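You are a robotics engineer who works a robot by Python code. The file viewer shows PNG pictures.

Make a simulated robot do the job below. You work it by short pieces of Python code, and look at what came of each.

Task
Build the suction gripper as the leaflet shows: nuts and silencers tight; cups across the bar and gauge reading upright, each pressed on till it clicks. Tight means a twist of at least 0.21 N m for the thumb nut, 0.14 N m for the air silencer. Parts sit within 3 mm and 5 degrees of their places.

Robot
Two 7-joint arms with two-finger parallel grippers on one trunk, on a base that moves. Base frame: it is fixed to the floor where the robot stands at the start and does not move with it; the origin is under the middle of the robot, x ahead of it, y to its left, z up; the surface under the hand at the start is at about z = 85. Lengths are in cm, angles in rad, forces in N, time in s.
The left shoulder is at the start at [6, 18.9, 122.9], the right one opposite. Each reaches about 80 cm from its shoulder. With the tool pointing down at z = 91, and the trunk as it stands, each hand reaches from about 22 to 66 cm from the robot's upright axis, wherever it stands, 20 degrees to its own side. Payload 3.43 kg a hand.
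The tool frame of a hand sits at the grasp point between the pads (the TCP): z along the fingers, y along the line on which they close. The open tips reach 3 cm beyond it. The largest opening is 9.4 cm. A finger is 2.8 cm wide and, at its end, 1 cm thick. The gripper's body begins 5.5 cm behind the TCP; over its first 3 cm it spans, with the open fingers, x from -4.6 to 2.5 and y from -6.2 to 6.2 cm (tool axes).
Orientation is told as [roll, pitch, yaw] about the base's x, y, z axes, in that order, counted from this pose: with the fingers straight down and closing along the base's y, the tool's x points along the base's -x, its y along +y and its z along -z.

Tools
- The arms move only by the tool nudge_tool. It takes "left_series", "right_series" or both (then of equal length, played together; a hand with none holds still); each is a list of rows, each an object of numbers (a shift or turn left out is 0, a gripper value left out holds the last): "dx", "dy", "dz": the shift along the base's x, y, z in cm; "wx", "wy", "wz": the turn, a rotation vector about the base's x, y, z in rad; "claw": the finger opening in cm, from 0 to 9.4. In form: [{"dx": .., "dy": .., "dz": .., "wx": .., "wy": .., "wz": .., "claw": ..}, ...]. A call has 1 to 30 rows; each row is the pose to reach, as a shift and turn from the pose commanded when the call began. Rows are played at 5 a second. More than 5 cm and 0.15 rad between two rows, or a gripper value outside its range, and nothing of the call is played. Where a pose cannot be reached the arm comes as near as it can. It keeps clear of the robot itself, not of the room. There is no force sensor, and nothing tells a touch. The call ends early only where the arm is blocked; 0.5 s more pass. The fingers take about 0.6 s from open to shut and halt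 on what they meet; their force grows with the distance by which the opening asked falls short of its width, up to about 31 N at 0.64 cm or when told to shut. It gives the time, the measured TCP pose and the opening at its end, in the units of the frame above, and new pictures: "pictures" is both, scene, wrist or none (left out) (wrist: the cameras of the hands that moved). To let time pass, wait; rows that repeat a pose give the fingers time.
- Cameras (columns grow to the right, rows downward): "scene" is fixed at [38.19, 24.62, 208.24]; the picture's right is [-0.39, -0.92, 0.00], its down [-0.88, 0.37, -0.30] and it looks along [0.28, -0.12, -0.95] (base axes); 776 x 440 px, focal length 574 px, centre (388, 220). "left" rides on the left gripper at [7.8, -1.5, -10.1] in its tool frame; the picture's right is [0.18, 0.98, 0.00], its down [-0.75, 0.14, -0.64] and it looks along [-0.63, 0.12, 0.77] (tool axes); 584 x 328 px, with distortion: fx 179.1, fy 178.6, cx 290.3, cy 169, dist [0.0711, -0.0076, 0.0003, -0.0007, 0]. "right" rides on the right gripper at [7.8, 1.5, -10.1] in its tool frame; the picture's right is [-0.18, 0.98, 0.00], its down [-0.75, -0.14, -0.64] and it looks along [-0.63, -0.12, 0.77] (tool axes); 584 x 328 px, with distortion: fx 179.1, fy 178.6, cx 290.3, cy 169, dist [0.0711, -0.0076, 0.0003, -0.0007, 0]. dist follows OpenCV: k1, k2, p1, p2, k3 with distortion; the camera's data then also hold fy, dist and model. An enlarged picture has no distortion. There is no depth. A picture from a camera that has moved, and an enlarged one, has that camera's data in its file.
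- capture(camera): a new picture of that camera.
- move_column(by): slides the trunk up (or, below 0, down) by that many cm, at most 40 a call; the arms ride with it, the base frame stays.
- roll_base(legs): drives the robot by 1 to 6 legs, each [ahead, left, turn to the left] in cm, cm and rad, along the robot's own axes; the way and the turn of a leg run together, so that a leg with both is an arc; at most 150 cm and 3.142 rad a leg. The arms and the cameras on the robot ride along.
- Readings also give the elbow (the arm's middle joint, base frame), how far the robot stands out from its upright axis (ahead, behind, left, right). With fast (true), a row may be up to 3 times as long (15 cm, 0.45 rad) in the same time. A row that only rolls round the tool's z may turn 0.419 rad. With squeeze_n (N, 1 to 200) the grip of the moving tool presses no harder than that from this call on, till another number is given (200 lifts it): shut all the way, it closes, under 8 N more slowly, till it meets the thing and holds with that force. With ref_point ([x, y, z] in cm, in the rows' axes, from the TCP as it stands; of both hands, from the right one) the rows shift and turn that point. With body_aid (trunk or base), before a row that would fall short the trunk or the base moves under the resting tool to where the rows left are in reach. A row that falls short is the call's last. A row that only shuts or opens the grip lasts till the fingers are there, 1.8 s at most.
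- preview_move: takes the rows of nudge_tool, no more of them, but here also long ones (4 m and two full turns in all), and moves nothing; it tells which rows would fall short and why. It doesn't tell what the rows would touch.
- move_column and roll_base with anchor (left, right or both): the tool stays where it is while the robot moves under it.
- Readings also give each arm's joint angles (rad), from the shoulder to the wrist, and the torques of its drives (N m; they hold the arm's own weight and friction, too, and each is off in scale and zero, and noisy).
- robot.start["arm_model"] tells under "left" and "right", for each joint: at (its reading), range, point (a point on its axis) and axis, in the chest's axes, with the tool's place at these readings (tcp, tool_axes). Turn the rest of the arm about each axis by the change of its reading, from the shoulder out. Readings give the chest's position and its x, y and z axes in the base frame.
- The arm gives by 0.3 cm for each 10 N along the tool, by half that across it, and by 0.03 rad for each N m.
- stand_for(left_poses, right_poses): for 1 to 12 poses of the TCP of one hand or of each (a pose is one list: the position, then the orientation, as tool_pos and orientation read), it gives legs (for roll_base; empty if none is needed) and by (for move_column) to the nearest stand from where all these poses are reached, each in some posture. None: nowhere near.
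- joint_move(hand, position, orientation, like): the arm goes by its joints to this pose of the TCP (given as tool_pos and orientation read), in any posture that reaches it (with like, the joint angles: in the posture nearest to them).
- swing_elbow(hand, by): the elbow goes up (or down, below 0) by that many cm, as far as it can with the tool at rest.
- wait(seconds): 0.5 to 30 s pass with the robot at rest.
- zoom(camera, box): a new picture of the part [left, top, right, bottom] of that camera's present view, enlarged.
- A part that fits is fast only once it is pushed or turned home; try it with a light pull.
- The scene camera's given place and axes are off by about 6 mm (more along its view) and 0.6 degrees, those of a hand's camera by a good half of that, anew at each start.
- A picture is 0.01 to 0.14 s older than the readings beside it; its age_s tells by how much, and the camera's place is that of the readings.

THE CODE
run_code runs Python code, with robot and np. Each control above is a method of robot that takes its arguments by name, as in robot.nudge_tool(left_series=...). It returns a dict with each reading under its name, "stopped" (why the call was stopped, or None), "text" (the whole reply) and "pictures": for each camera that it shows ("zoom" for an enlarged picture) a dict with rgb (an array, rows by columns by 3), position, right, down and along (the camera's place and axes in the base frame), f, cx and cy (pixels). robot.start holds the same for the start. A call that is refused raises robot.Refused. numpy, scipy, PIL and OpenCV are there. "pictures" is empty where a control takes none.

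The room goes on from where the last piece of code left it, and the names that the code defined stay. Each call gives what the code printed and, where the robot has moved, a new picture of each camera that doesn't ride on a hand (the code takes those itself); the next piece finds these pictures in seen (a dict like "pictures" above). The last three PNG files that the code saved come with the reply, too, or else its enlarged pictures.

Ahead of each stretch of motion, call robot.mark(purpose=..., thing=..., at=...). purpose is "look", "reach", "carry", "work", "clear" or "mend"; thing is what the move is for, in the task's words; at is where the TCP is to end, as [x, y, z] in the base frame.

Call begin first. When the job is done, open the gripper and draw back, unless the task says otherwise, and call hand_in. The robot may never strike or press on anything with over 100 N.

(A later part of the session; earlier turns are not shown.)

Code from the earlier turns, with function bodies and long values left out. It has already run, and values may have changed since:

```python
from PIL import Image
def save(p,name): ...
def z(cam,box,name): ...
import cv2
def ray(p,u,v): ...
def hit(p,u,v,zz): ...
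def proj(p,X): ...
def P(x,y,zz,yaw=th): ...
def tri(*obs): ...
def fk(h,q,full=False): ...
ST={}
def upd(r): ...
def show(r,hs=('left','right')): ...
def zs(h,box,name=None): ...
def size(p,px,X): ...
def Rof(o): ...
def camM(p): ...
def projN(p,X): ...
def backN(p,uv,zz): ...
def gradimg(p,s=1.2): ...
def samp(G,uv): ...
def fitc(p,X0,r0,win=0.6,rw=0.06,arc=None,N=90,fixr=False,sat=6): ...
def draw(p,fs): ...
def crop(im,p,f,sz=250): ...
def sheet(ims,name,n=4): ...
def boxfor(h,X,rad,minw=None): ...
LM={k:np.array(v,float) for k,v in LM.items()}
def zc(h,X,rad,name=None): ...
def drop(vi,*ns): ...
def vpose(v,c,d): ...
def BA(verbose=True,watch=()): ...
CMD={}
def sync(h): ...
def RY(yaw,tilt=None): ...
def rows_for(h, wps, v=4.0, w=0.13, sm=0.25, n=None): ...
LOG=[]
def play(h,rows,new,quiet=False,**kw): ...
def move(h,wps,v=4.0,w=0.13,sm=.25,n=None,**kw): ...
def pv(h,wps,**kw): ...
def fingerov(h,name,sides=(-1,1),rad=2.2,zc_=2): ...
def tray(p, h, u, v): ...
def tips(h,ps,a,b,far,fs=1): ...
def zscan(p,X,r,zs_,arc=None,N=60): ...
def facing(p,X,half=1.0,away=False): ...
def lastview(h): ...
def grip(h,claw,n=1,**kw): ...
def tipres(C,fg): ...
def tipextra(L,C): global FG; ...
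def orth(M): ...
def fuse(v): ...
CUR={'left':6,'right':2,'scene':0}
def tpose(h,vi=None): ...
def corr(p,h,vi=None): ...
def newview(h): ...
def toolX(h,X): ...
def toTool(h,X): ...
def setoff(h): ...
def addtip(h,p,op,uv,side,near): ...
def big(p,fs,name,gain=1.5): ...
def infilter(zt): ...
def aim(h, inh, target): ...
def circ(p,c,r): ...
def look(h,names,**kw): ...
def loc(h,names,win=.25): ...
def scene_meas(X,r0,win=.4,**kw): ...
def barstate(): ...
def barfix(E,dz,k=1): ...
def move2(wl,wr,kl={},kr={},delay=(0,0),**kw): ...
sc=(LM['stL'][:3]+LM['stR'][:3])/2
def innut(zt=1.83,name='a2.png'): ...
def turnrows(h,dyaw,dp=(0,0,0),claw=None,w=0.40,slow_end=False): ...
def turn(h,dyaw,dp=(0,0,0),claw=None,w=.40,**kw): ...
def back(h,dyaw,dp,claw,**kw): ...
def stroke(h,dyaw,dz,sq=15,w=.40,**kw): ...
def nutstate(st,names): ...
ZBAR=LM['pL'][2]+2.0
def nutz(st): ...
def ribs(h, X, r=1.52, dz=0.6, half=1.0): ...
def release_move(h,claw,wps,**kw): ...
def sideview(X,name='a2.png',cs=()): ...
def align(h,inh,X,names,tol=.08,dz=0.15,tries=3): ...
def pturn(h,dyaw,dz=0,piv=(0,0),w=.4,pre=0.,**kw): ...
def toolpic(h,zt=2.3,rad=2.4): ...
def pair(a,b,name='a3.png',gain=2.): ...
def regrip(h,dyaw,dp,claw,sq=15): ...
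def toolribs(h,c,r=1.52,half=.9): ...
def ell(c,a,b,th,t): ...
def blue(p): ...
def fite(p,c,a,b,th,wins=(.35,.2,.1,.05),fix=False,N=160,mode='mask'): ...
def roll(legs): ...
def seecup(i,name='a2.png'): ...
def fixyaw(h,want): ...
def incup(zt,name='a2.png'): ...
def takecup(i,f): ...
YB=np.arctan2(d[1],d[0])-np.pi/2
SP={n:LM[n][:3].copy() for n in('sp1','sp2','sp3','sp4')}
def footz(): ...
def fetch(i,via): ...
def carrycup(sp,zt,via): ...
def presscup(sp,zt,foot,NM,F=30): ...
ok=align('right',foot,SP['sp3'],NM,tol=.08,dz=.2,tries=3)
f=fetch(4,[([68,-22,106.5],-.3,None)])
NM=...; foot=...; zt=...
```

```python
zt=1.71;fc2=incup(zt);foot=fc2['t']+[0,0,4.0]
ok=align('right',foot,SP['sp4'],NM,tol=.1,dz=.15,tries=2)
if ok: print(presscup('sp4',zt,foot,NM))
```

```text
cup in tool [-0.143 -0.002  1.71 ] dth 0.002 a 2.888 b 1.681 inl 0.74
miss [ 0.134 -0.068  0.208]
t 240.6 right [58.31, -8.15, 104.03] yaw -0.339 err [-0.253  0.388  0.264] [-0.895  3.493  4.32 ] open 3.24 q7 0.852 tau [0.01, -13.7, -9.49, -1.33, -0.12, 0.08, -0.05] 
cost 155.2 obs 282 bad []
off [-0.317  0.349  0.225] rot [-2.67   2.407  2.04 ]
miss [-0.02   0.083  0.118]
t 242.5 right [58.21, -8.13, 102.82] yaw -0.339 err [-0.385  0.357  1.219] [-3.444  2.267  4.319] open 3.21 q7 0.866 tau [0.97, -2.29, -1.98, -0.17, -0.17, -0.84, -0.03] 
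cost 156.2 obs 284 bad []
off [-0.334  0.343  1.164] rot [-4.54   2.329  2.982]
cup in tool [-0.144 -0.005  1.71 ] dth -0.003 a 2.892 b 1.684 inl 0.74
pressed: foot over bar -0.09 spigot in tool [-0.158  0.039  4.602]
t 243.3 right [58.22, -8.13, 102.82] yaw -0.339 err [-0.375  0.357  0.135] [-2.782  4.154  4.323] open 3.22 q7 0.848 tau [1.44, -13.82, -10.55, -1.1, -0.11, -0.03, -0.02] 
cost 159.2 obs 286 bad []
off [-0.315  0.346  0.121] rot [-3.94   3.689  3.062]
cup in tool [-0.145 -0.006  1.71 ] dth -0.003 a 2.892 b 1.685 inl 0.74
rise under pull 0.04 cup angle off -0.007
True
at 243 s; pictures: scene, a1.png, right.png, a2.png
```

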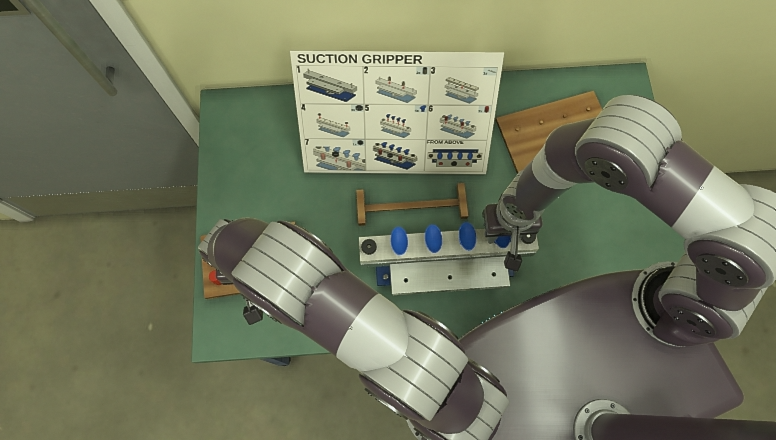

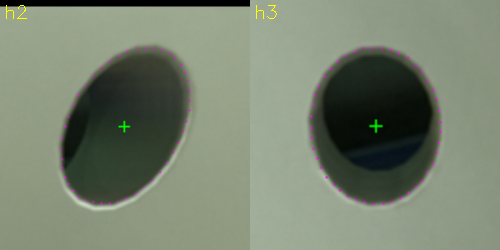

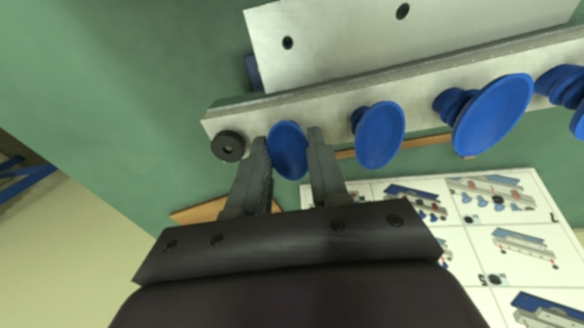

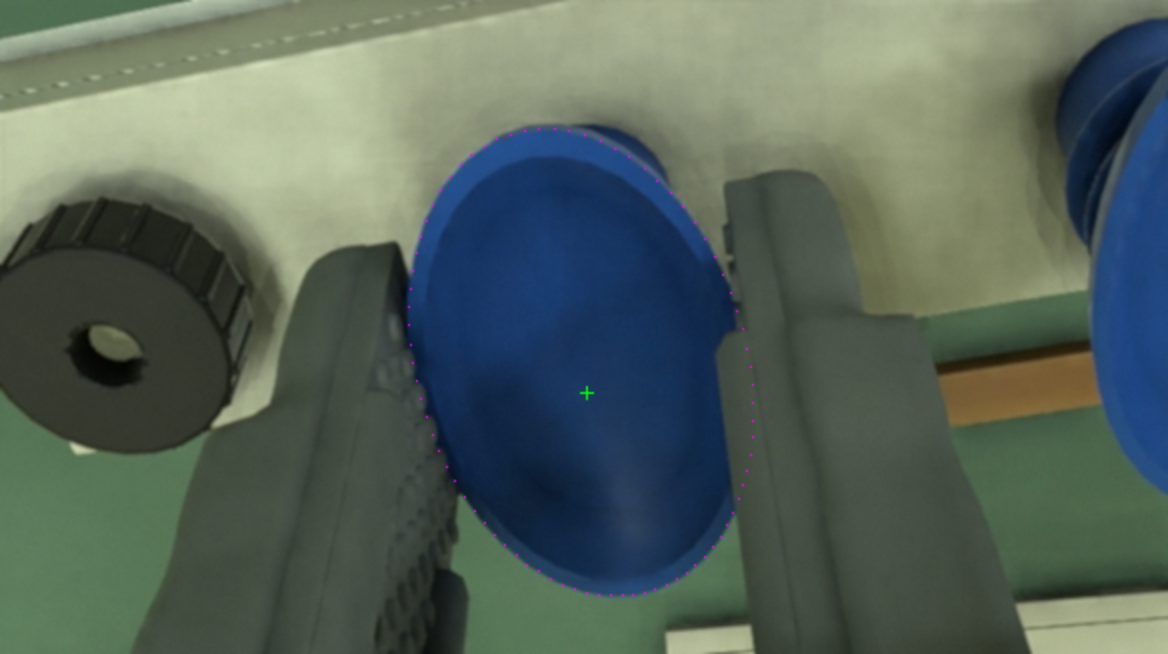

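```python
z1=tpose('right')[0][2];c=CMD['right']['p']
r=move('right',[(c+[0,0,.13],None,None)],n=2)
loc('right',NM,win=.2);print('rise',tpose('right')[0][2]-z1);f2=incup(zt)
```

```text
t 244.0 right [58.39, -8.18, 102.96] yaw -0.339 err [-0.205  0.307  0.145] [-1.226  2.549  4.319] open 3.22 q7 0.834 tau [1.36, -13.28, -9.83, -0.79, -0.18, 0.13, 0.0] 
cost 162.1 obs 288 bad []
off [-0.318  0.296  0.165] rot [-1.413  3.075  3.552]
rise 0.1736661042076264
cup in tool [-0.145 -0.005  1.71 ] dth -0.003 a 2.892 b 1.682 inl 0.74
at 244 s; pictures: scene, a1.png, right.png, a2.png
```

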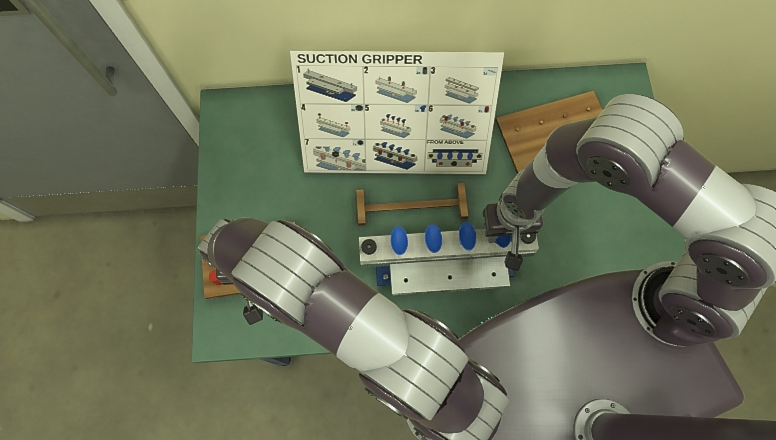

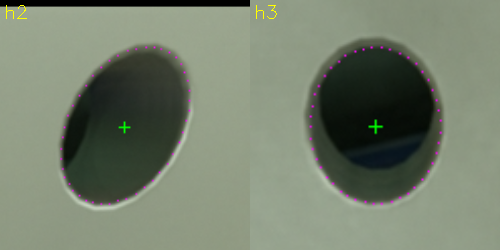

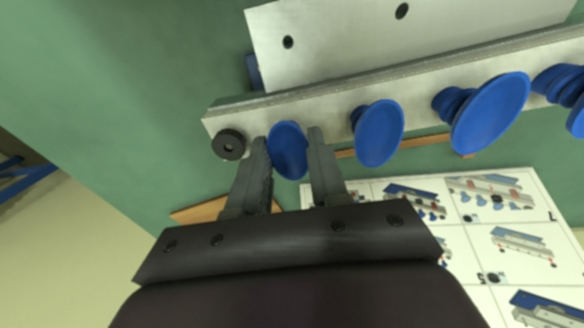

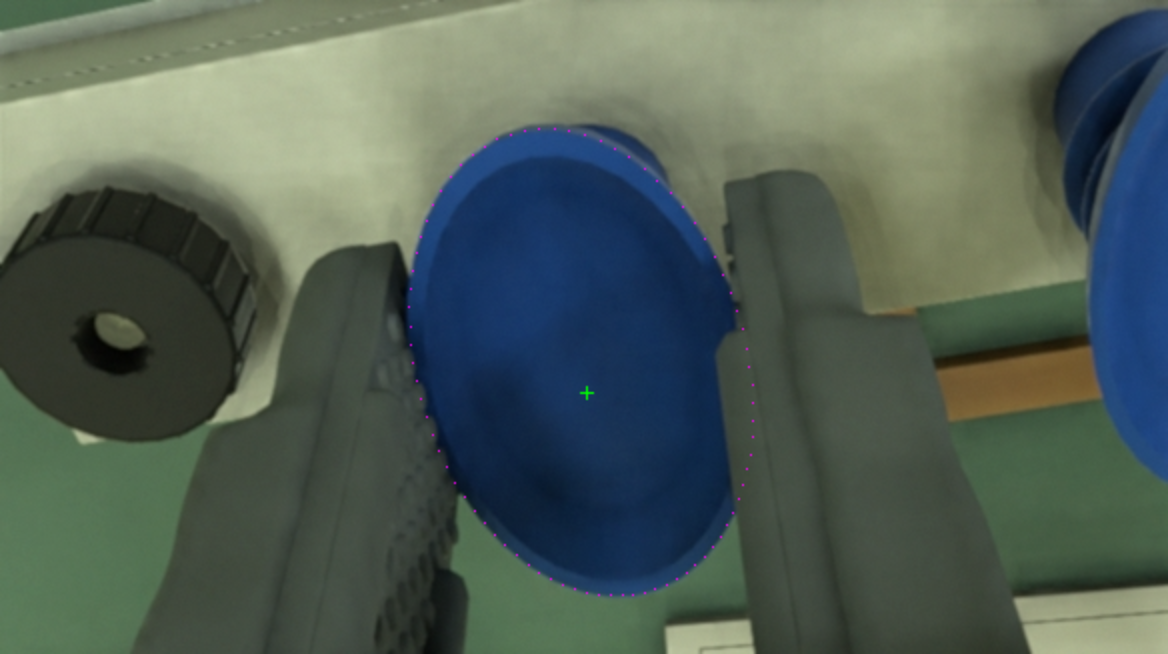

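```python
drop(CUR['right'],'h3')
robot.mark(purpose='work',thing='suction cup',at=[58.3,-8.15,102.8])
g=aim('right',foot,SP['sp4']+[0,0,.35])
r=move('right',[(g,None,None)],n=4,squeeze_n=30);loc('right',NM,win=.2)
ok=align('right',foot,SP['sp4'],NM,tol=.09,dz=.25,tries=2)
def force(h,r,free):
    q=np.array(r[h+'_joint angles']);X,A,pts=fk(h,q,True);X=X+A@[0,0,2.5]
    J=np.stack([((lambda a:a[0]+a[1]@[0,0,2.5])(fk(h,q+1e-4*e))-X)/1e-4/100 for e in np.eye(7)],1)
    sg=np.array([.5,.5,.35,.3,.08,.08,.06])
    out=[]
    dt=np.array(r[h+'_joint torques'])-np.mean([f[h+'_joint torques'] for f in free],0)
    return np.linalg.lstsq(J.T/sg[:,None],dt/sg,rcond=None)[0]
RL=[l[3] for l in LOG if l[0]=='right']
def near(y,zlo,zhi): return [r_ for r_ in RL if abs(r_['right_tool_pos'][1]-y)<.6 and zlo<r_['right_tool_pos'][2]<zhi and r_['right_opening']<3.3]
for y in(10.8,4.5,-1.9,-8.15):
    fr=near(y,103.9,105);print(y,len(fr))
    for r_ in near(y,102,103.5): print('  ',r_['clock'],r_['right_tool_pos'],force('right',r_,fr))
```

```text
t 245.0 right [58.53, -8.15, 104.26] yaw -0.339 err [-0.084  0.271  0.202] [-3.39   5.432  2.327] open 3.22 q7 0.852 tau [0.59, -12.64, -10.07, -1.39, -0.16, 0.1, -0.02] 
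cost 161.8 obs 289 bad []
off [-0.195  0.289  0.234] rot [-3.688  4.543  2.206]
miss [ 0.114 -0.016  0.419]
t 245.8 right [58.3, -8.17, 104.15] yaw -0.339 err [-0.222  0.234  0.261] [-3.39   5.432  2.327] open 3.22 q7 0.859 tau [0.5, -12.91, -9.74, -1.52, 0.0, 0.03, -0.07] 
cost 163.1 obs 291 bad []
off [-0.204  0.323  0.225] rot [-4.322  4.265  3.056]
miss [ 0.006 -0.029  0.241]
10.8 2
   191.2 [64.91, 10.82, 103.01] [-0.33  -1.076 -2.427]
   192.0 [64.96, 10.83, 103.0] [ -2.037   3.837 -21.12 ]
   192.8 [64.96, 10.82, 103.0] [-5.273 -1.397  7.815]
4.5 3
   205.4 [62.81, 4.6, 102.82] [  1.407   3.827 -21.493]
   206.4 [62.79, 4.59, 103.09] [-0.806  1.114  2.768]
   210.5 [62.75, 4.48, 102.78] [  0.307   3.448 -31.281]
   211.3 [62.76, 4.48, 102.78] [-1.156 -1.819  6.733]
-1.9 4
   227.2 [60.58, -2.05, 102.85] [  3.999   4.588 -38.554]
   228.0 [60.58, -2.06, 102.85] [1.786 1.405 5.034]
-8.15 4
   242.5 [58.21, -8.13, 102.82] [  4.229  -0.448 -43.153]
   243.3 [58.22, -8.13, 102.82] [ 1.599 -2.835  2.886]
   244.0 [58.39, -8.18, 102.96] [ 1.221 -3.569  1.444]
at 246 s; pictures: scene, right.png, a1.png
```

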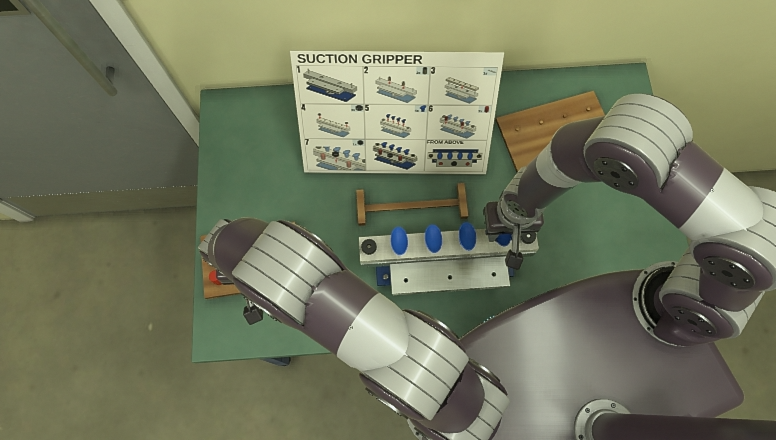

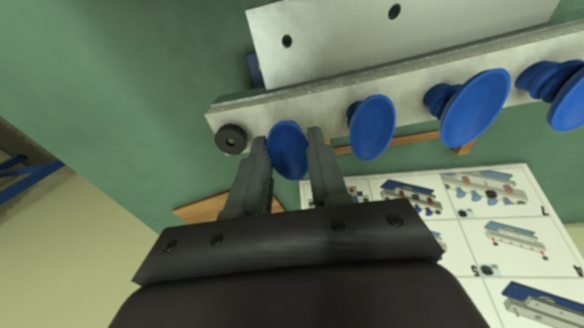

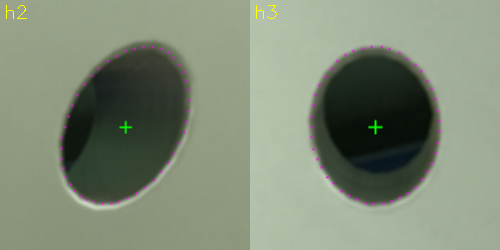

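```python
def presscup(sp,zt,foot,NM,F=28,up=.05):
    free=[l[3] for l in LOG if l[0]=='right'][-2:]
    g=aim('right',foot,np.r_[SP[sp][:2],ZBAR]);g[2]=ZBAR+foot[2]-.08-.23
    c=CMD['right']['p'];g[:2]=c[:2]+(g[:2]-c[:2])*.7
    r=move('right',[(np.r_[g[:2],c[2]-.3],None,None),(g-[0,0,F*.03],None,None)],v=.35,sm=.05,squeeze_n=30)
    print('force',force('right',r,free))
    loc('right',NM,win=.2);z1=tpose('right')[0][2];f1=incup(zt,'a3.png');print('pressed: foot over bar %.2f'%(z1-foot[2]-ZBAR),'spigot in tool',toTool('right',SP[sp]))
    if abs(z1-foot[2]-ZBAR)>.25: return False
    r=move('right',[(np.r_[g[:2],z1+up],None,None)],n=3);print('force',force('right',r,free))
    loc('right',NM,win=.2);z2=tpose('right')[0][2];f2=incup(zt);print('rise under pull %.2f'%(z2-z1),'cup angle off %.3f'%(f2['th']-YB))
    return z2-z1<.06
print(presscup('sp4',zt,foot,NM))
```

```text
t 247.5 right [58.35, -8.11, 102.73] yaw -0.339 err [-0.161  0.312  1.029] [-7.88   1.703  4.313] open 3.22 q7 0.88 tau [-0.29, -4.36, -3.32, -1.07, -0.05, -0.66, -0.03] 
force [  1.393   3.687 -35.14 ]
cost 165.2 obs 293 bad []
off [-0.233  0.31   1.085] rot [-6.972  1.908  3.658]
cup in tool [-0.148 -0.01   1.71 ] dth -0.004 a 2.898 b 1.686 inl 0.76
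pressed: foot over bar -0.07 spigot in tool [-0.147  0.012  4.623]
t 248.5 right [58.16, -8.04, 103.13] yaw -0.339 err [-0.351  0.382  0.295] [-3.442  2.27   2.319] open 3.22 q7 0.874 tau [0.57, -12.51, -10.09, -1.15, 0.05, -0.03, -0.1] 
force [-0.457  1.251 -0.66 ]
cost 168.4 obs 295 bad []
off [-0.264  0.319  0.284] rot [-4.15   2.153  2.784]
cup in tool [-0.149 -0.007  1.71 ] dth -0.004 a 2.899 b 1.684 inl 0.74
rise under pull 0.33 cup angle off -0.008
False
at 249 s; pictures: scene, a1.png, right.png, a2.png
```

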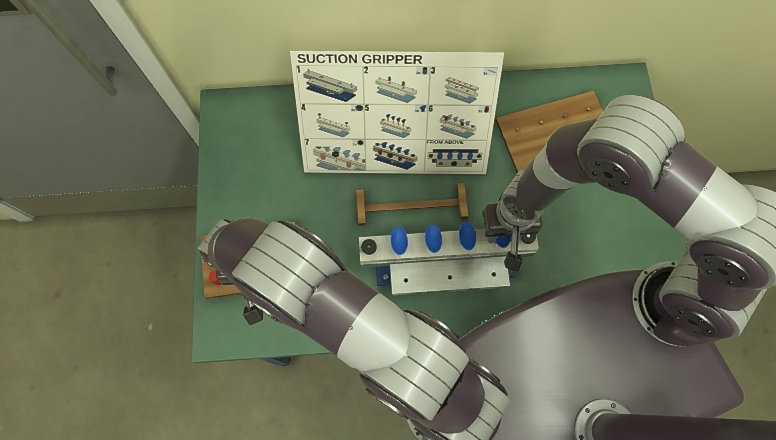

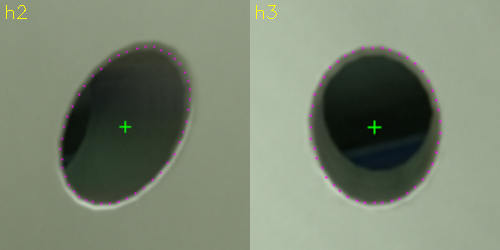

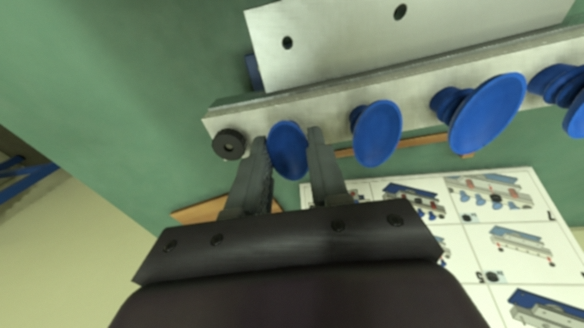

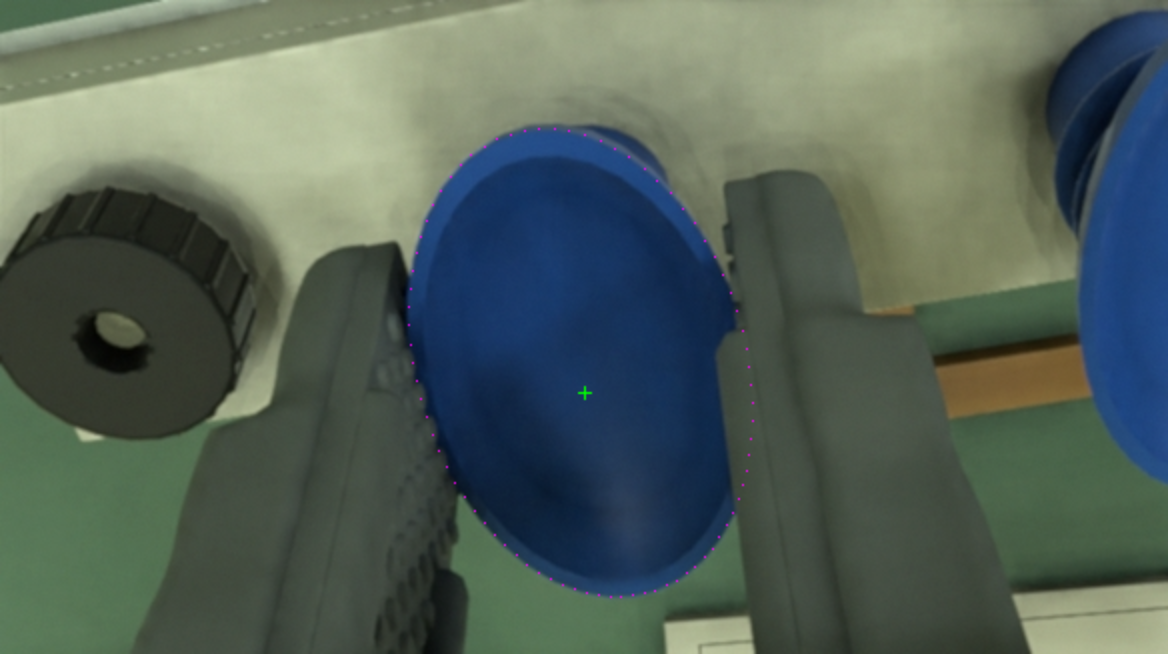

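```python
g=aim('right',foot,SP['sp4']+[0,0,.35])
r=move('right',[(g,None,None)],n=4,squeeze_n=30);loc('right',NM,win=.2)
ok=align('right',foot,SP['sp4'],NM,tol=.11,dz=.25,tries=2)
pA=toolpic('right',5,7)
print(presscup('sp4',zt,foot,NM,F=24,up=-.085))
```

```text
t 249.5 right [58.3, -8.2, 104.15] yaw -0.339 err [-0.255  0.228  0.212] [-2.778  4.157  2.323] open 3.22 q7 0.857 tau [0.77, -12.05, -9.93, -1.32, -0.11, 0.11, -0.03] 
cost 169.6 obs 297 bad []
off [-0.268  0.339  0.183] rot [-2.908  4.008  1.365]
miss [-0.024 -0.02   0.249]
t 251.2 right [58.22, -8.18, 102.73] yaw -0.339 err [-0.345  0.267  0.909] [-7.548  2.65   3.317] open 3.22 q7 0.874 tau [-0.06, -5.57, -4.9, -1.48, -0.12, -0.75, 0.0] 
force [  2.485   2.619 -29.261]
cost 170.2 obs 299 bad []
off [-0.306  0.325  0.959] rot [-6.332  2.264  2.291]
cup in tool [-0.148 -0.009  1.71 ] dth -0.004 a 2.896 b 1.686 inl 0.75
pressed: foot over bar -0.07 spigot in tool [-0.165  0.026  4.616]
t 252.1 right [58.23, -8.18, 102.73] yaw -0.339 err [-0.335  0.267  0.036] [-3.724  4.487  3.325] open 3.22 q7 0.86 tau [0.39, -14.61, -11.69, -2.32, -0.26, -0.31, 0.11] 
force [ 2.    -0.473  5.386]
cost 170.9 obs 301 bad []
off [-0.287  0.308  0.082] rot [-5.351  3.959  2.251]
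cup in tool [-0.149 -0.007  1.71 ] dth -0.004 a 2.895 b 1.687 inl 0.75
rise under pull -0.00 cup angle off -0.008
True
at 252 s; pictures: scene, a1.png, right.png, a2.png
```

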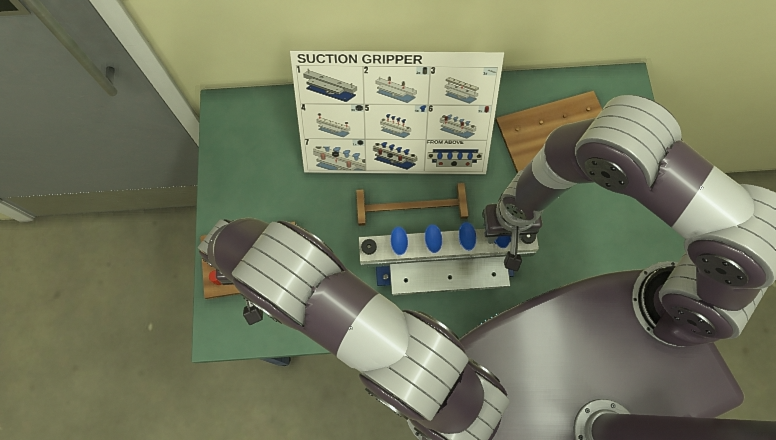

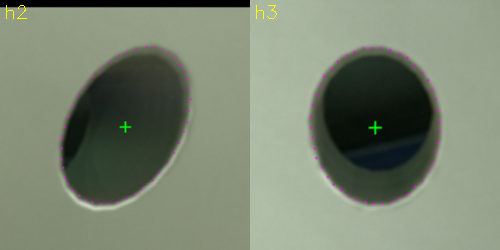

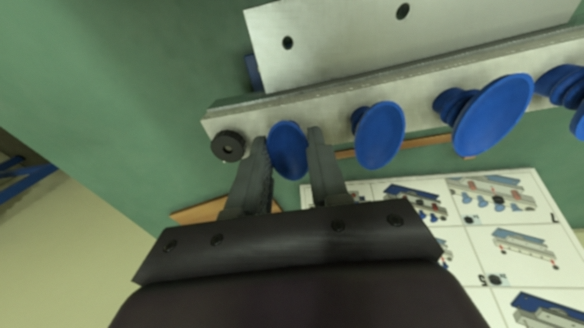

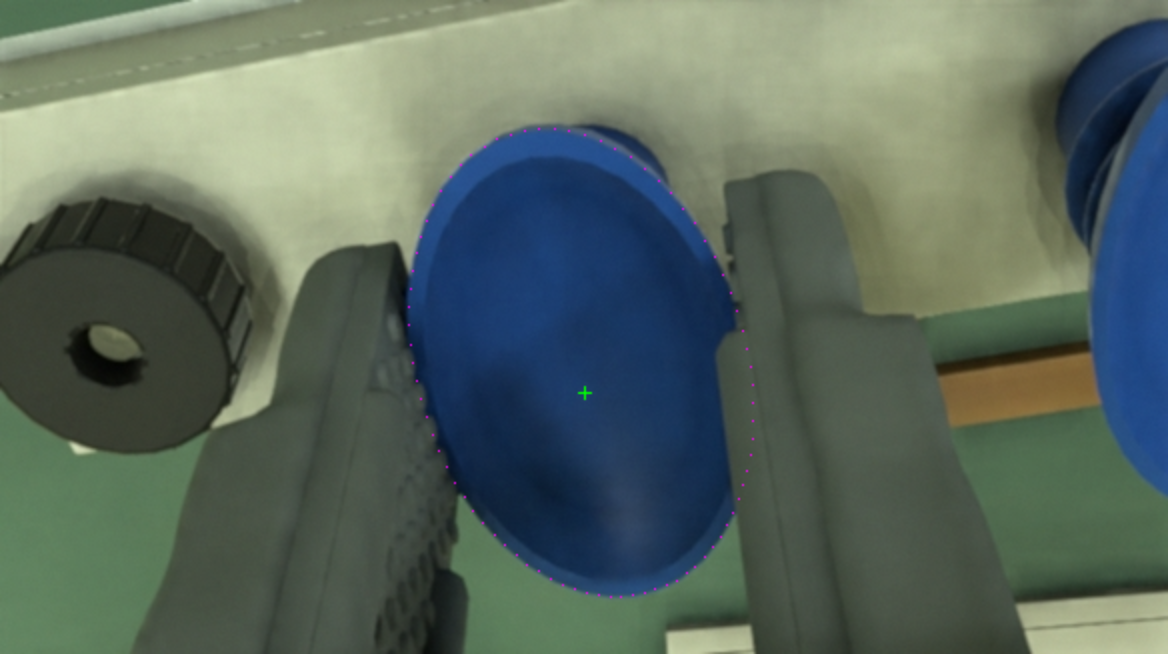

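```python
newview('left');op=ST['r']['left_opening']
p=zc('left',toolX('left',[1.37,-(op/2+1),-.5])[0],4.0)
im=np.ascontiguousarray(np.clip(p['rgb']*2.0,0,255).astype(np.uint8));im=cv2.resize(im,None,fx=2,fy=2,interpolation=cv2.INTER_CUBIC)
for zz in(2.7,2,1,0,-1,-2,-3):
    for t in(0,1,1.5,2,2.5):
        u=projN(p,toolX('left',[1.37,-(op/2+t),zz]))[0]*2+.5;cv2.circle(im,(int(u[0]),int(u[1])),2,(255,0,255) if t in(0,1,2) else (255,255,0),-1)
    cv2.putText(im,str(zz),(int(u[0])-40,int(u[1])),0,.5,(255,0,0),1)
Image.fromarray(im).save('a1.png')
newview('scene');p=zc('scene',toolX('right',[0,0,-2])[0],8,'a2.png')
```

```text
at 252 s; pictures: a1.png, scene.png, a2.png
```

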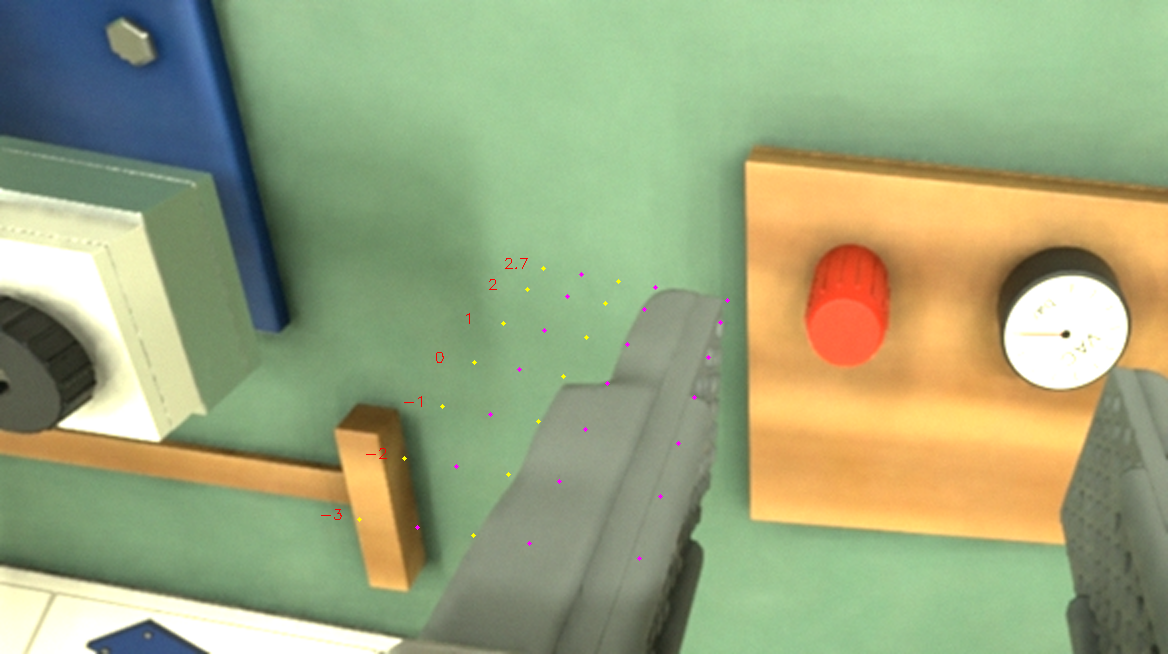

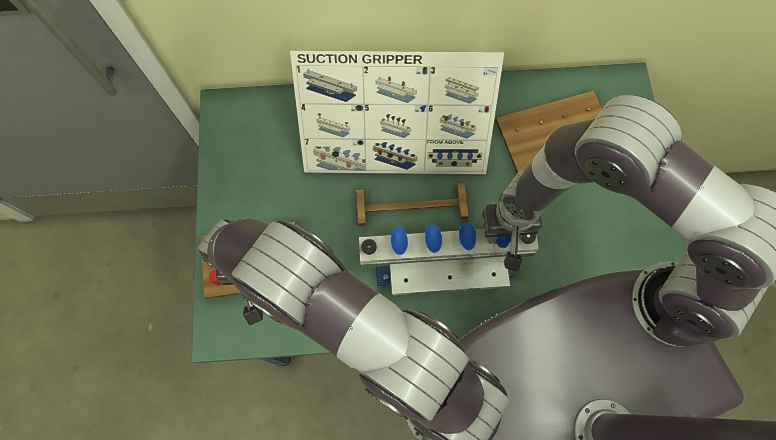

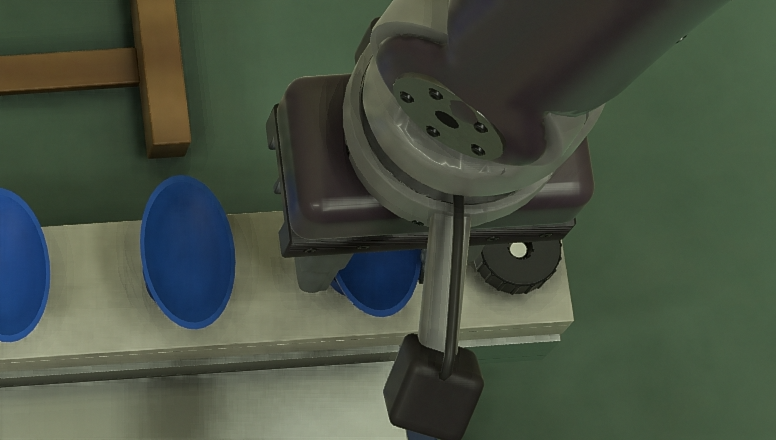

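```python
c=CMD['right']['p']
robot.mark(purpose='clear',thing='suction cup',at=[56,-44.5,108])
r=release_move('right',4.4,[(c+[0,0,4],None,None),([57.5,-22,108],-.1,5.5),([56,-44.5,108],.45,7)],v=3.8)
X=LM['s1'][:3]
robot.mark(purpose='reach',thing='air silencer',at=[float(X[0]),float(X[1]),92.2])
r=roll([[-4,12.5,0]])
newview('scene');fs=[];p=zc('scene',np.r_[sc[:2],101],14)
for n in('sp1','sp2','sp3','sp4'):
    X=np.r_[SP[n][:2],101.1];p1=zc('scene',X,4)
    try: f=fite(p1,X,2.9,1.71,YB);print(n,f['c']-X,'%.3f %.2f'%(f['th']-YB,f['inl']))
    except Exception as e: print(n,e)
save(p,'a2.png')
o=look('left',['s1','s2','g'],win=.3,name='a1.png');o=look('right',['h1','h2','h3'],win=.3,name='a3.png')
```

```text
t 256.2 right [55.81, -44.25, 108.12] yaw 0.450 err [-0.19  0.25  0.12] [-4.522 -4.422  4.994] open 6.92 q7 -1.269 tau [0.56, -14.56, -10.0, -2.05, -0.09, 0.01, -0.07] 
t 258.1 stopped None
left [62.87, 49.85, 108.08] [-0.002, -0.002, -0.327] open 5.54 q [0.572, 0.487, 0.578, 1.588, 0.005, 0.489, -0.906] tau [-0.7, -11.41, -9.25, -4.67, 0.01, -0.01, 0.01]
right [51.89, -31.67, 108.32] [-0.009, -0.002, 0.454] open 6.92 q [0.813, 0.328, 0.614, 1.908, 0.0, 0.284, -1.269] tau [0.39, -13.66, -10.73, -2.42, -0.03, 0.05, -0.07]
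[24.18, 10.0, 0.005]
sp1 [ 0.06 -0.02  0.  ] -0.003 1.00
sp2 [ 0.047 -0.018  0.   ] 0.004 1.00
sp3 [ 0.016 -0.025  0.   ] -0.008 0.94
sp4 [-0.005 -0.039  0.   ] -0.009 0.94
104 s1 [75.558 48.189 91.006] d [-0.099 -0.006] r 1.107 inl 0.88
104 s2 [72.202 34.641 91.006] d [-0.091  0.032] r 1.100 inl 0.43
104 g [73.909 41.407 89.634] d [-0.081  0.018] r 1.911 inl 0.61
  dropped s2
105 h1 [58.629 11.924 93.932] d [ 0.065 -0.017] r 0.448 inl 0.88
105 h2 [55.689  3.399 93.934] d [ 0.059 -0.032] r 0.456 inl 0.93
105 h3 [52.758 -5.12  93.933] d [ 0.058 -0.049] r 0.469 inl 0.93
at 258 s; pictures: scene, a1.png, right.png, a3.png
```

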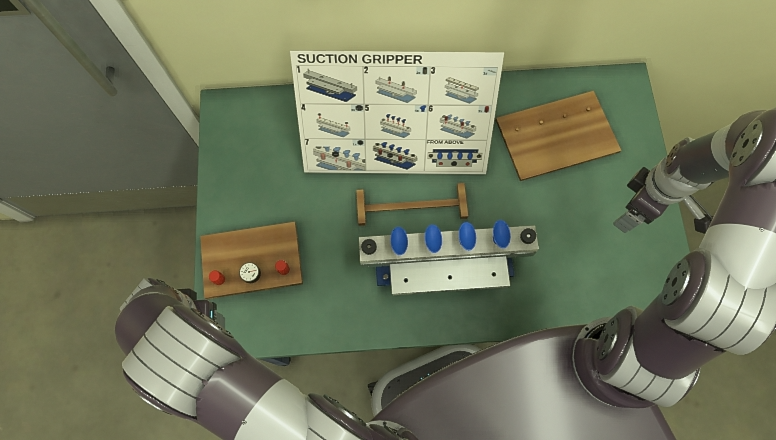

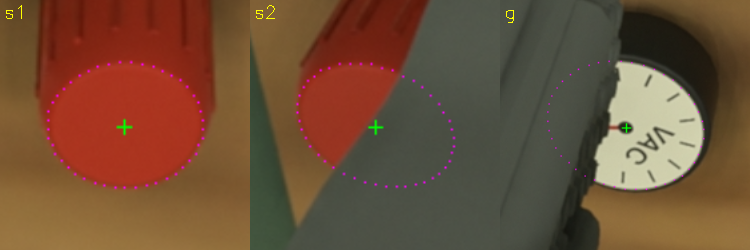

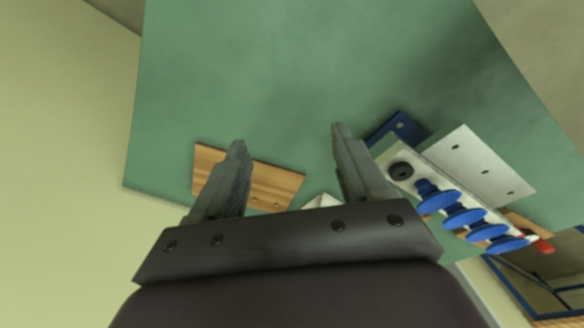

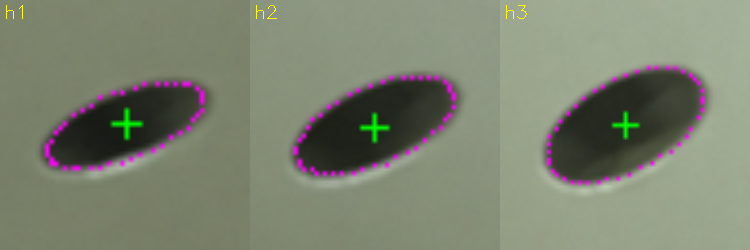

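```python
drop(105,'h1','h2')
BA(verbose=False);setoff('left')
X=LM['s1'][:3];g=X-[0,.05,.1]
r=move('left',[([g[0]-1.5,g[1],100],.8,4.6),([g[0],g[1],95.4],1.0,4.4)],v=2.8)
LM['s1'][3]=1.07;LM['s2'][3]=1.07
o=look('left',['s1','s2','g'],win=.3,name='a1.png');BA(verbose=False,watch=('s1','s2','g'));setoff('left')
X=LM['s1'][:3];p=zc('left',X-[0,0,1.5],2.5)
for rr in(1.1,1.2): print(rr,zscan(p,X,rr,np.arange(86,90.8,.02),facing(p,X)))
big(p,[circ(p,X,1.07),circ(p,np.r_[X[:2],87.05],1.2)],'a2.png',1.5);print(toTool('left',X))
```

```text
cost 172.7 obs 304 bad []
off [-0.178  0.517  0.067] rot [-2.296 -0.121  1.16 ]
t 261.2 left [75.52, 48.52, 95.23] yaw 1.000 err [-0.129  0.377 -0.17 ] [-3.841 -2.291  3.004] open 4.42 q7 0.583 tau [0.09, -15.03, -9.8, -5.44, 0.07, -0.11, -0.05] 
106 s1 [75.589 48.129 91.002] d [-0.06  -0.064] r 1.062 inl 0.57
s2 out of view
106 g [73.959 41.367 89.63 ] d [-0.026 -0.024] r 1.902 inl 0.66
g [73.982 41.387 89.625] sd [0.024 0.022 0.144]
s1 [75.642 48.186 90.996] sd [0.029 0.031 0.146]
s2 [72.287 34.606 90.996] sd [0.031 0.027 0.146]
cost 174.2 obs 306 bad []
off [-0.12   0.401 -0.066] rot [-3.428 -2.043  2.012]
1.1 [(86.5, 0.76), (86.72, 0.46), (89.84, 0.24), (89.54, 0.23)]
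1.2 [(86.84, 0.8), (90.04, 0.25), (90.24, 0.22), (87.86, 0.2)]
[ 0.233 -0.273  4.339]
at 261 s; pictures: scene, left.png, a1.png, a2.png
```

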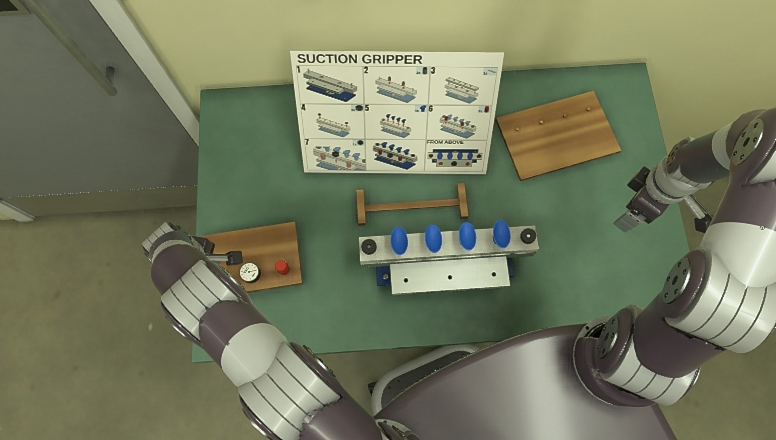

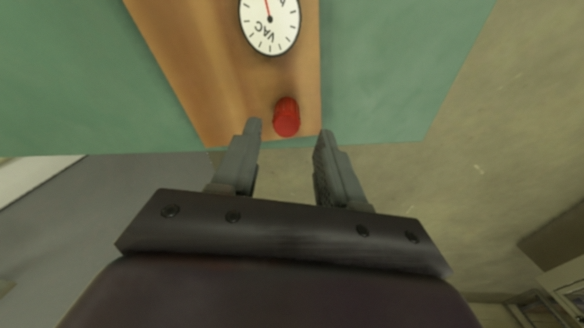

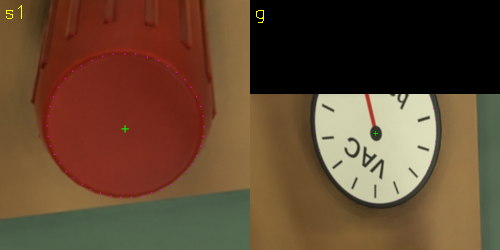

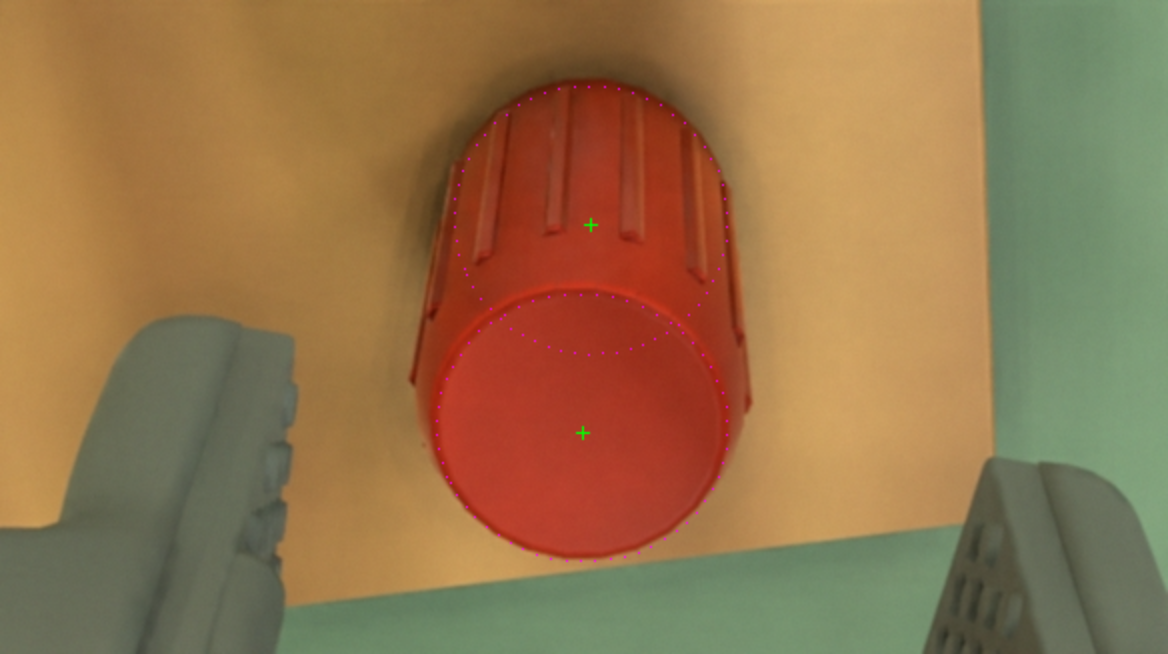

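```python
f=o['s1'];Xs=LM['s1'][:3].copy()
def insil(zt,name='a2.png'):
    newview('left');X=toolX('left',[0,0,zt])[0];p=zc('left',toolX('left',[0,0,zt+1.2])[0],2.4)
    f=fitc(p,X,1.07,win=.35,rw=.02);c=toTool('left',f['c']);Xb=toolX('left',[c[0],c[1],zt+4])[0]
    fb=fitc(p,Xb,1.26,win=.25,fixr=True,arc=facing(p,X,.9),N=50);cb=toTool('left',fb['c'])
    print('top',c,'r %.3f inl %.2f'%(f['r'],f['inl']),'foot',cb,'%.2f'%fb['inl']);big(p,[f,fb],name,1.5);return c,cb,p
def takesil(X):
    g=aim('left',[0,0,1.1],X)
    move('left',[(g+[0,0,1.8],None,3.9),(g,None,3.6)],v=1.3)
    grip('left',0,squeeze_n=20);newview('left');zt=tpose('left')[0][2]-X[2];print('zt',zt)
    return (zt,)+insil(zt)
zt,ct,cb,pg=takesil(Xs)
t=LM['h3'][:3]-[-.1,.4,0];c=CMD['left']['p']
robot.mark(purpose='carry',thing='air silencer',at=[float(t[0]),float(t[1]),99.8])
wp=[(c+[0,0,4.5],None,None),([63,34,104],1.2,None),([52.5,18,104.5],1.5,None),([t[0]-1,t[1]+3,104.5],1.8,None),([t[0],t[1],103],1.85,None)]
pv('left',wp)
```

```text
t 263.4 left [75.59, 48.23, 92.3] yaw 1.000 err [-0.17   0.441  0.138] [3.841 2.291 3.004] open 3.61 q7 0.599 tau [0.12, -15.4, -9.3, -4.95, 0.1, -0.05, -0.06] 
t 264.5 left [75.61, 48.21, 92.34] yaw 1.000 err [-0.15   0.421  0.178] [-2.46  -1.987  2.001] open 2.39 q7 0.592 tau [0.22, -15.14, -9.62, -5.13, 0.04, -0.02, -0.03] 
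zt 1.3050364584301803
top [-0.034  0.004  1.305] r 1.089 inl 0.54 foot [-0.101 -0.049  5.305] 0.78
19 every row is in reach
at 265 s; pictures: scene, left.png, a2.png
```

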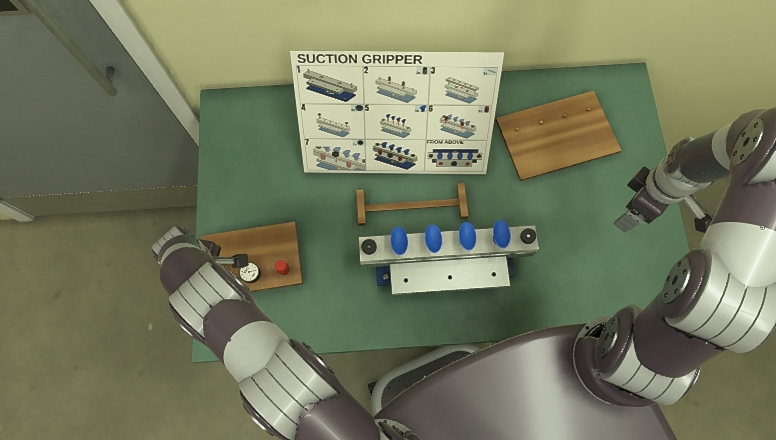

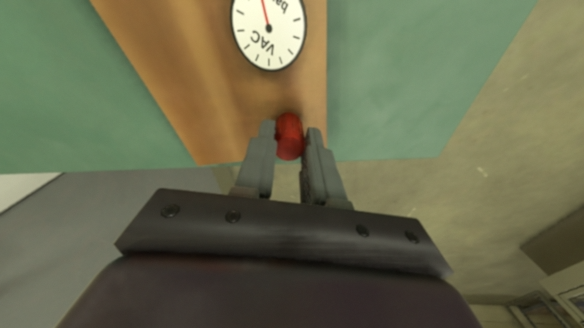

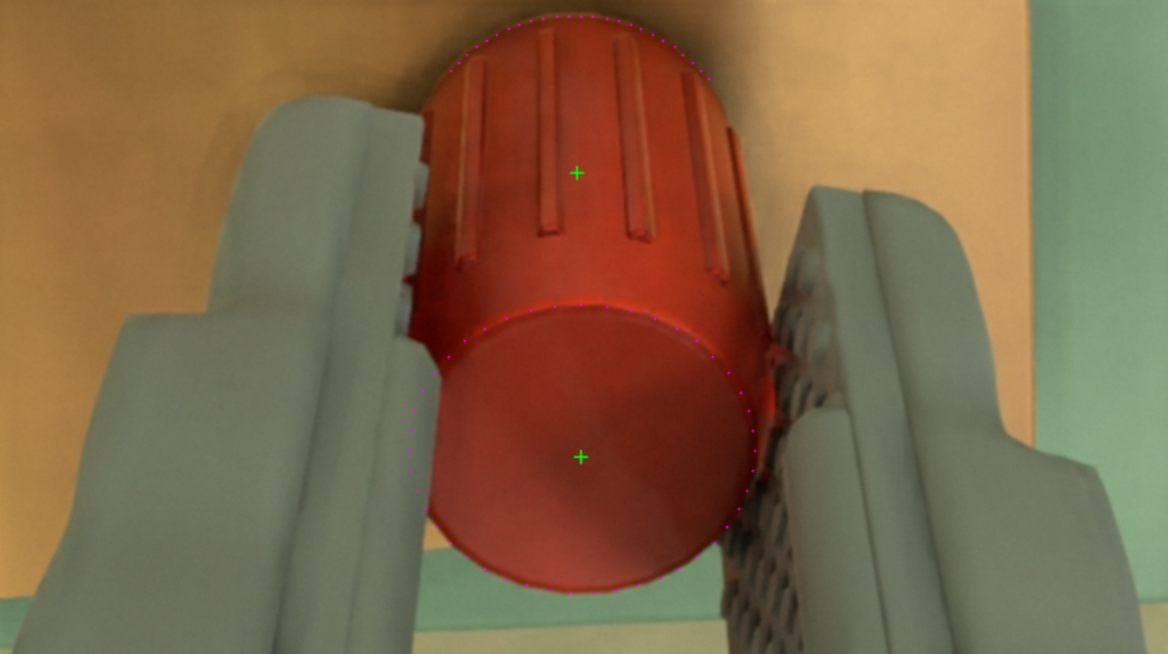

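```python
r=move('left',wp)
o=look('left',['h3','h2','h1'],win=.3,name='a1.png');BA(verbose=False);setoff('left')
ct,cb,p=insil(zt)
def rside(X,name='a3.png',cs=(),rad=2.5):
    newview('right');p=zc('right',X,rad);big(p,[circ(p,c,r_) for c,r_ in cs],name,1.2);return p
Xb=toolX('left',[0,0,zt+4])[0]
look('right',['h3'],win=.3,name='a1.png');BA(verbose=False)
p=rside(Xb-[0,0,1.7],cs=[(Xb,1.26),(Xb-[0,0,1],.4),(LM['h3'][:3],.48)],rad=3.2);print(Xb,toTool('left',LM['h3'][:3]))
```

```text
t 269.4 left [52.6, -5.19, 103.1] yaw 1.850 err [-0.202  0.283  0.1  ] [ 4.395 -0.825 -2.004] open 2.38 q7 2.841 tau [0.0, -12.33, -8.92, -4.32, 0.02, -0.15, -0.03] 
108 h3 [52.729 -5.036 93.935] d [0.027 0.037] r 0.486 inl 0.80
108 h2 [55.664  3.488 93.935] d [0.035 0.059] r 0.480 inl 0.99
108 h1 [58.608 12.013 93.934] d [0.046 0.073] r 0.468 inl 0.88
cost 175.0 obs 309 bad []
off [-0.196  0.3    0.071] rot [ 2.7  -0.74 -3.14]
top [-0.042  0.038  1.305] r 1.059 inl 0.54 foot [-0.09  -0.051  5.305] 0.82
109 h3 [52.671 -4.962 93.936] d [-0.031  0.11 ] r 0.470 inl 0.98
cost 176.3 obs 310 bad []
[52.61  -5.159 97.766] [-0.049 -0.107  9.136]
at 269 s; pictures: scene, a1.png, right.png, a3.png
```

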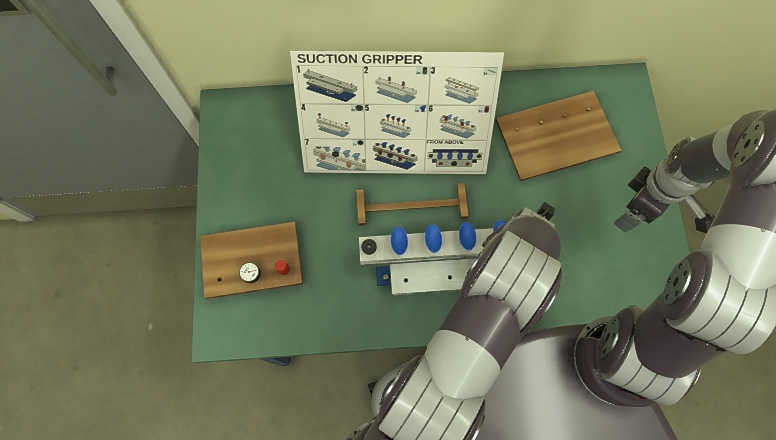

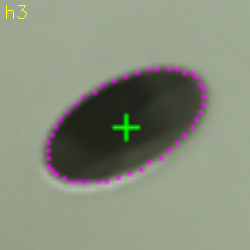

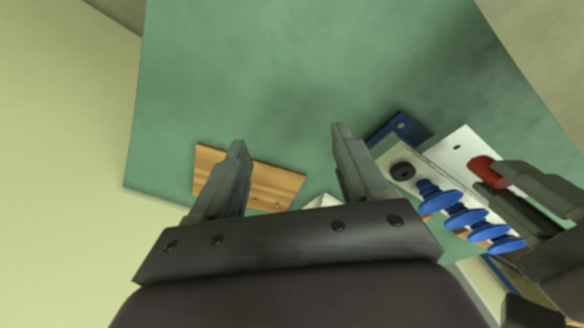

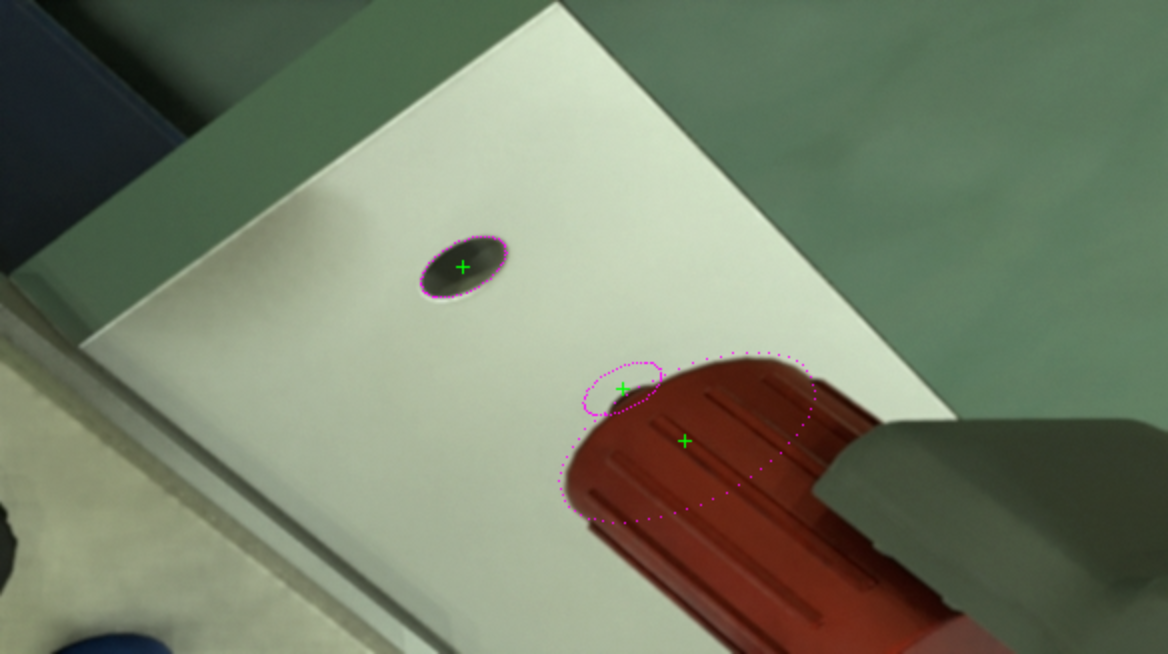

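```python
tip=np.array([-.04,-.035,zt+4.75]);H=LM['h3'][:3].copy()
g=aim('left',tip,H+[0,0,.25])
r=move('left',[(g+[0,0,1],None,None),(g,None,None)],v=1.2)
NM=['h2','h1']
loc('left',NM,win=.2)
ok=align('left',tip,H,NM,tol=.09,dz=.15,tries=2)
Xt=toolX('left',tip)[0]
p=rside(H+[0,0,.5],cs=[(toolX('left',tip-[0,0,.75])[0],1.2)],rad=2);newview('left');print(ok)
```

```text
t 270.5 left [52.73, -5.09, 100.23] yaw 1.850 err [-0.141  0.346  0.061] [ 4.395 -0.825 -2.004] open 2.38 q7 2.834 tau [-0.07, -12.97, -8.7, -3.57, 0.06, -0.15, -0.04] 
cost 176.4 obs 311 bad []
off [-0.049  0.386  0.111] rot [ 2.51  -0.403 -2.688]
miss [0.042 0.163 0.289]
t 271.2 left [52.67, -5.11, 100.17] yaw 1.850 err [-0.085  0.393  0.14 ] [ 4.395 -0.825 -2.004] open 2.38 q7 2.84 tau [-0.19, -12.47, -8.9, -3.68, 0.07, -0.11, -0.06] 
cost 176.6 obs 312 bad []
off [-0.086  0.431  0.095] rot [ 4.309 -0.248 -3.161]
miss [0.072 0.012 0.134]
True
at 271 s; pictures: scene, right.png, a3.png, left.png
```

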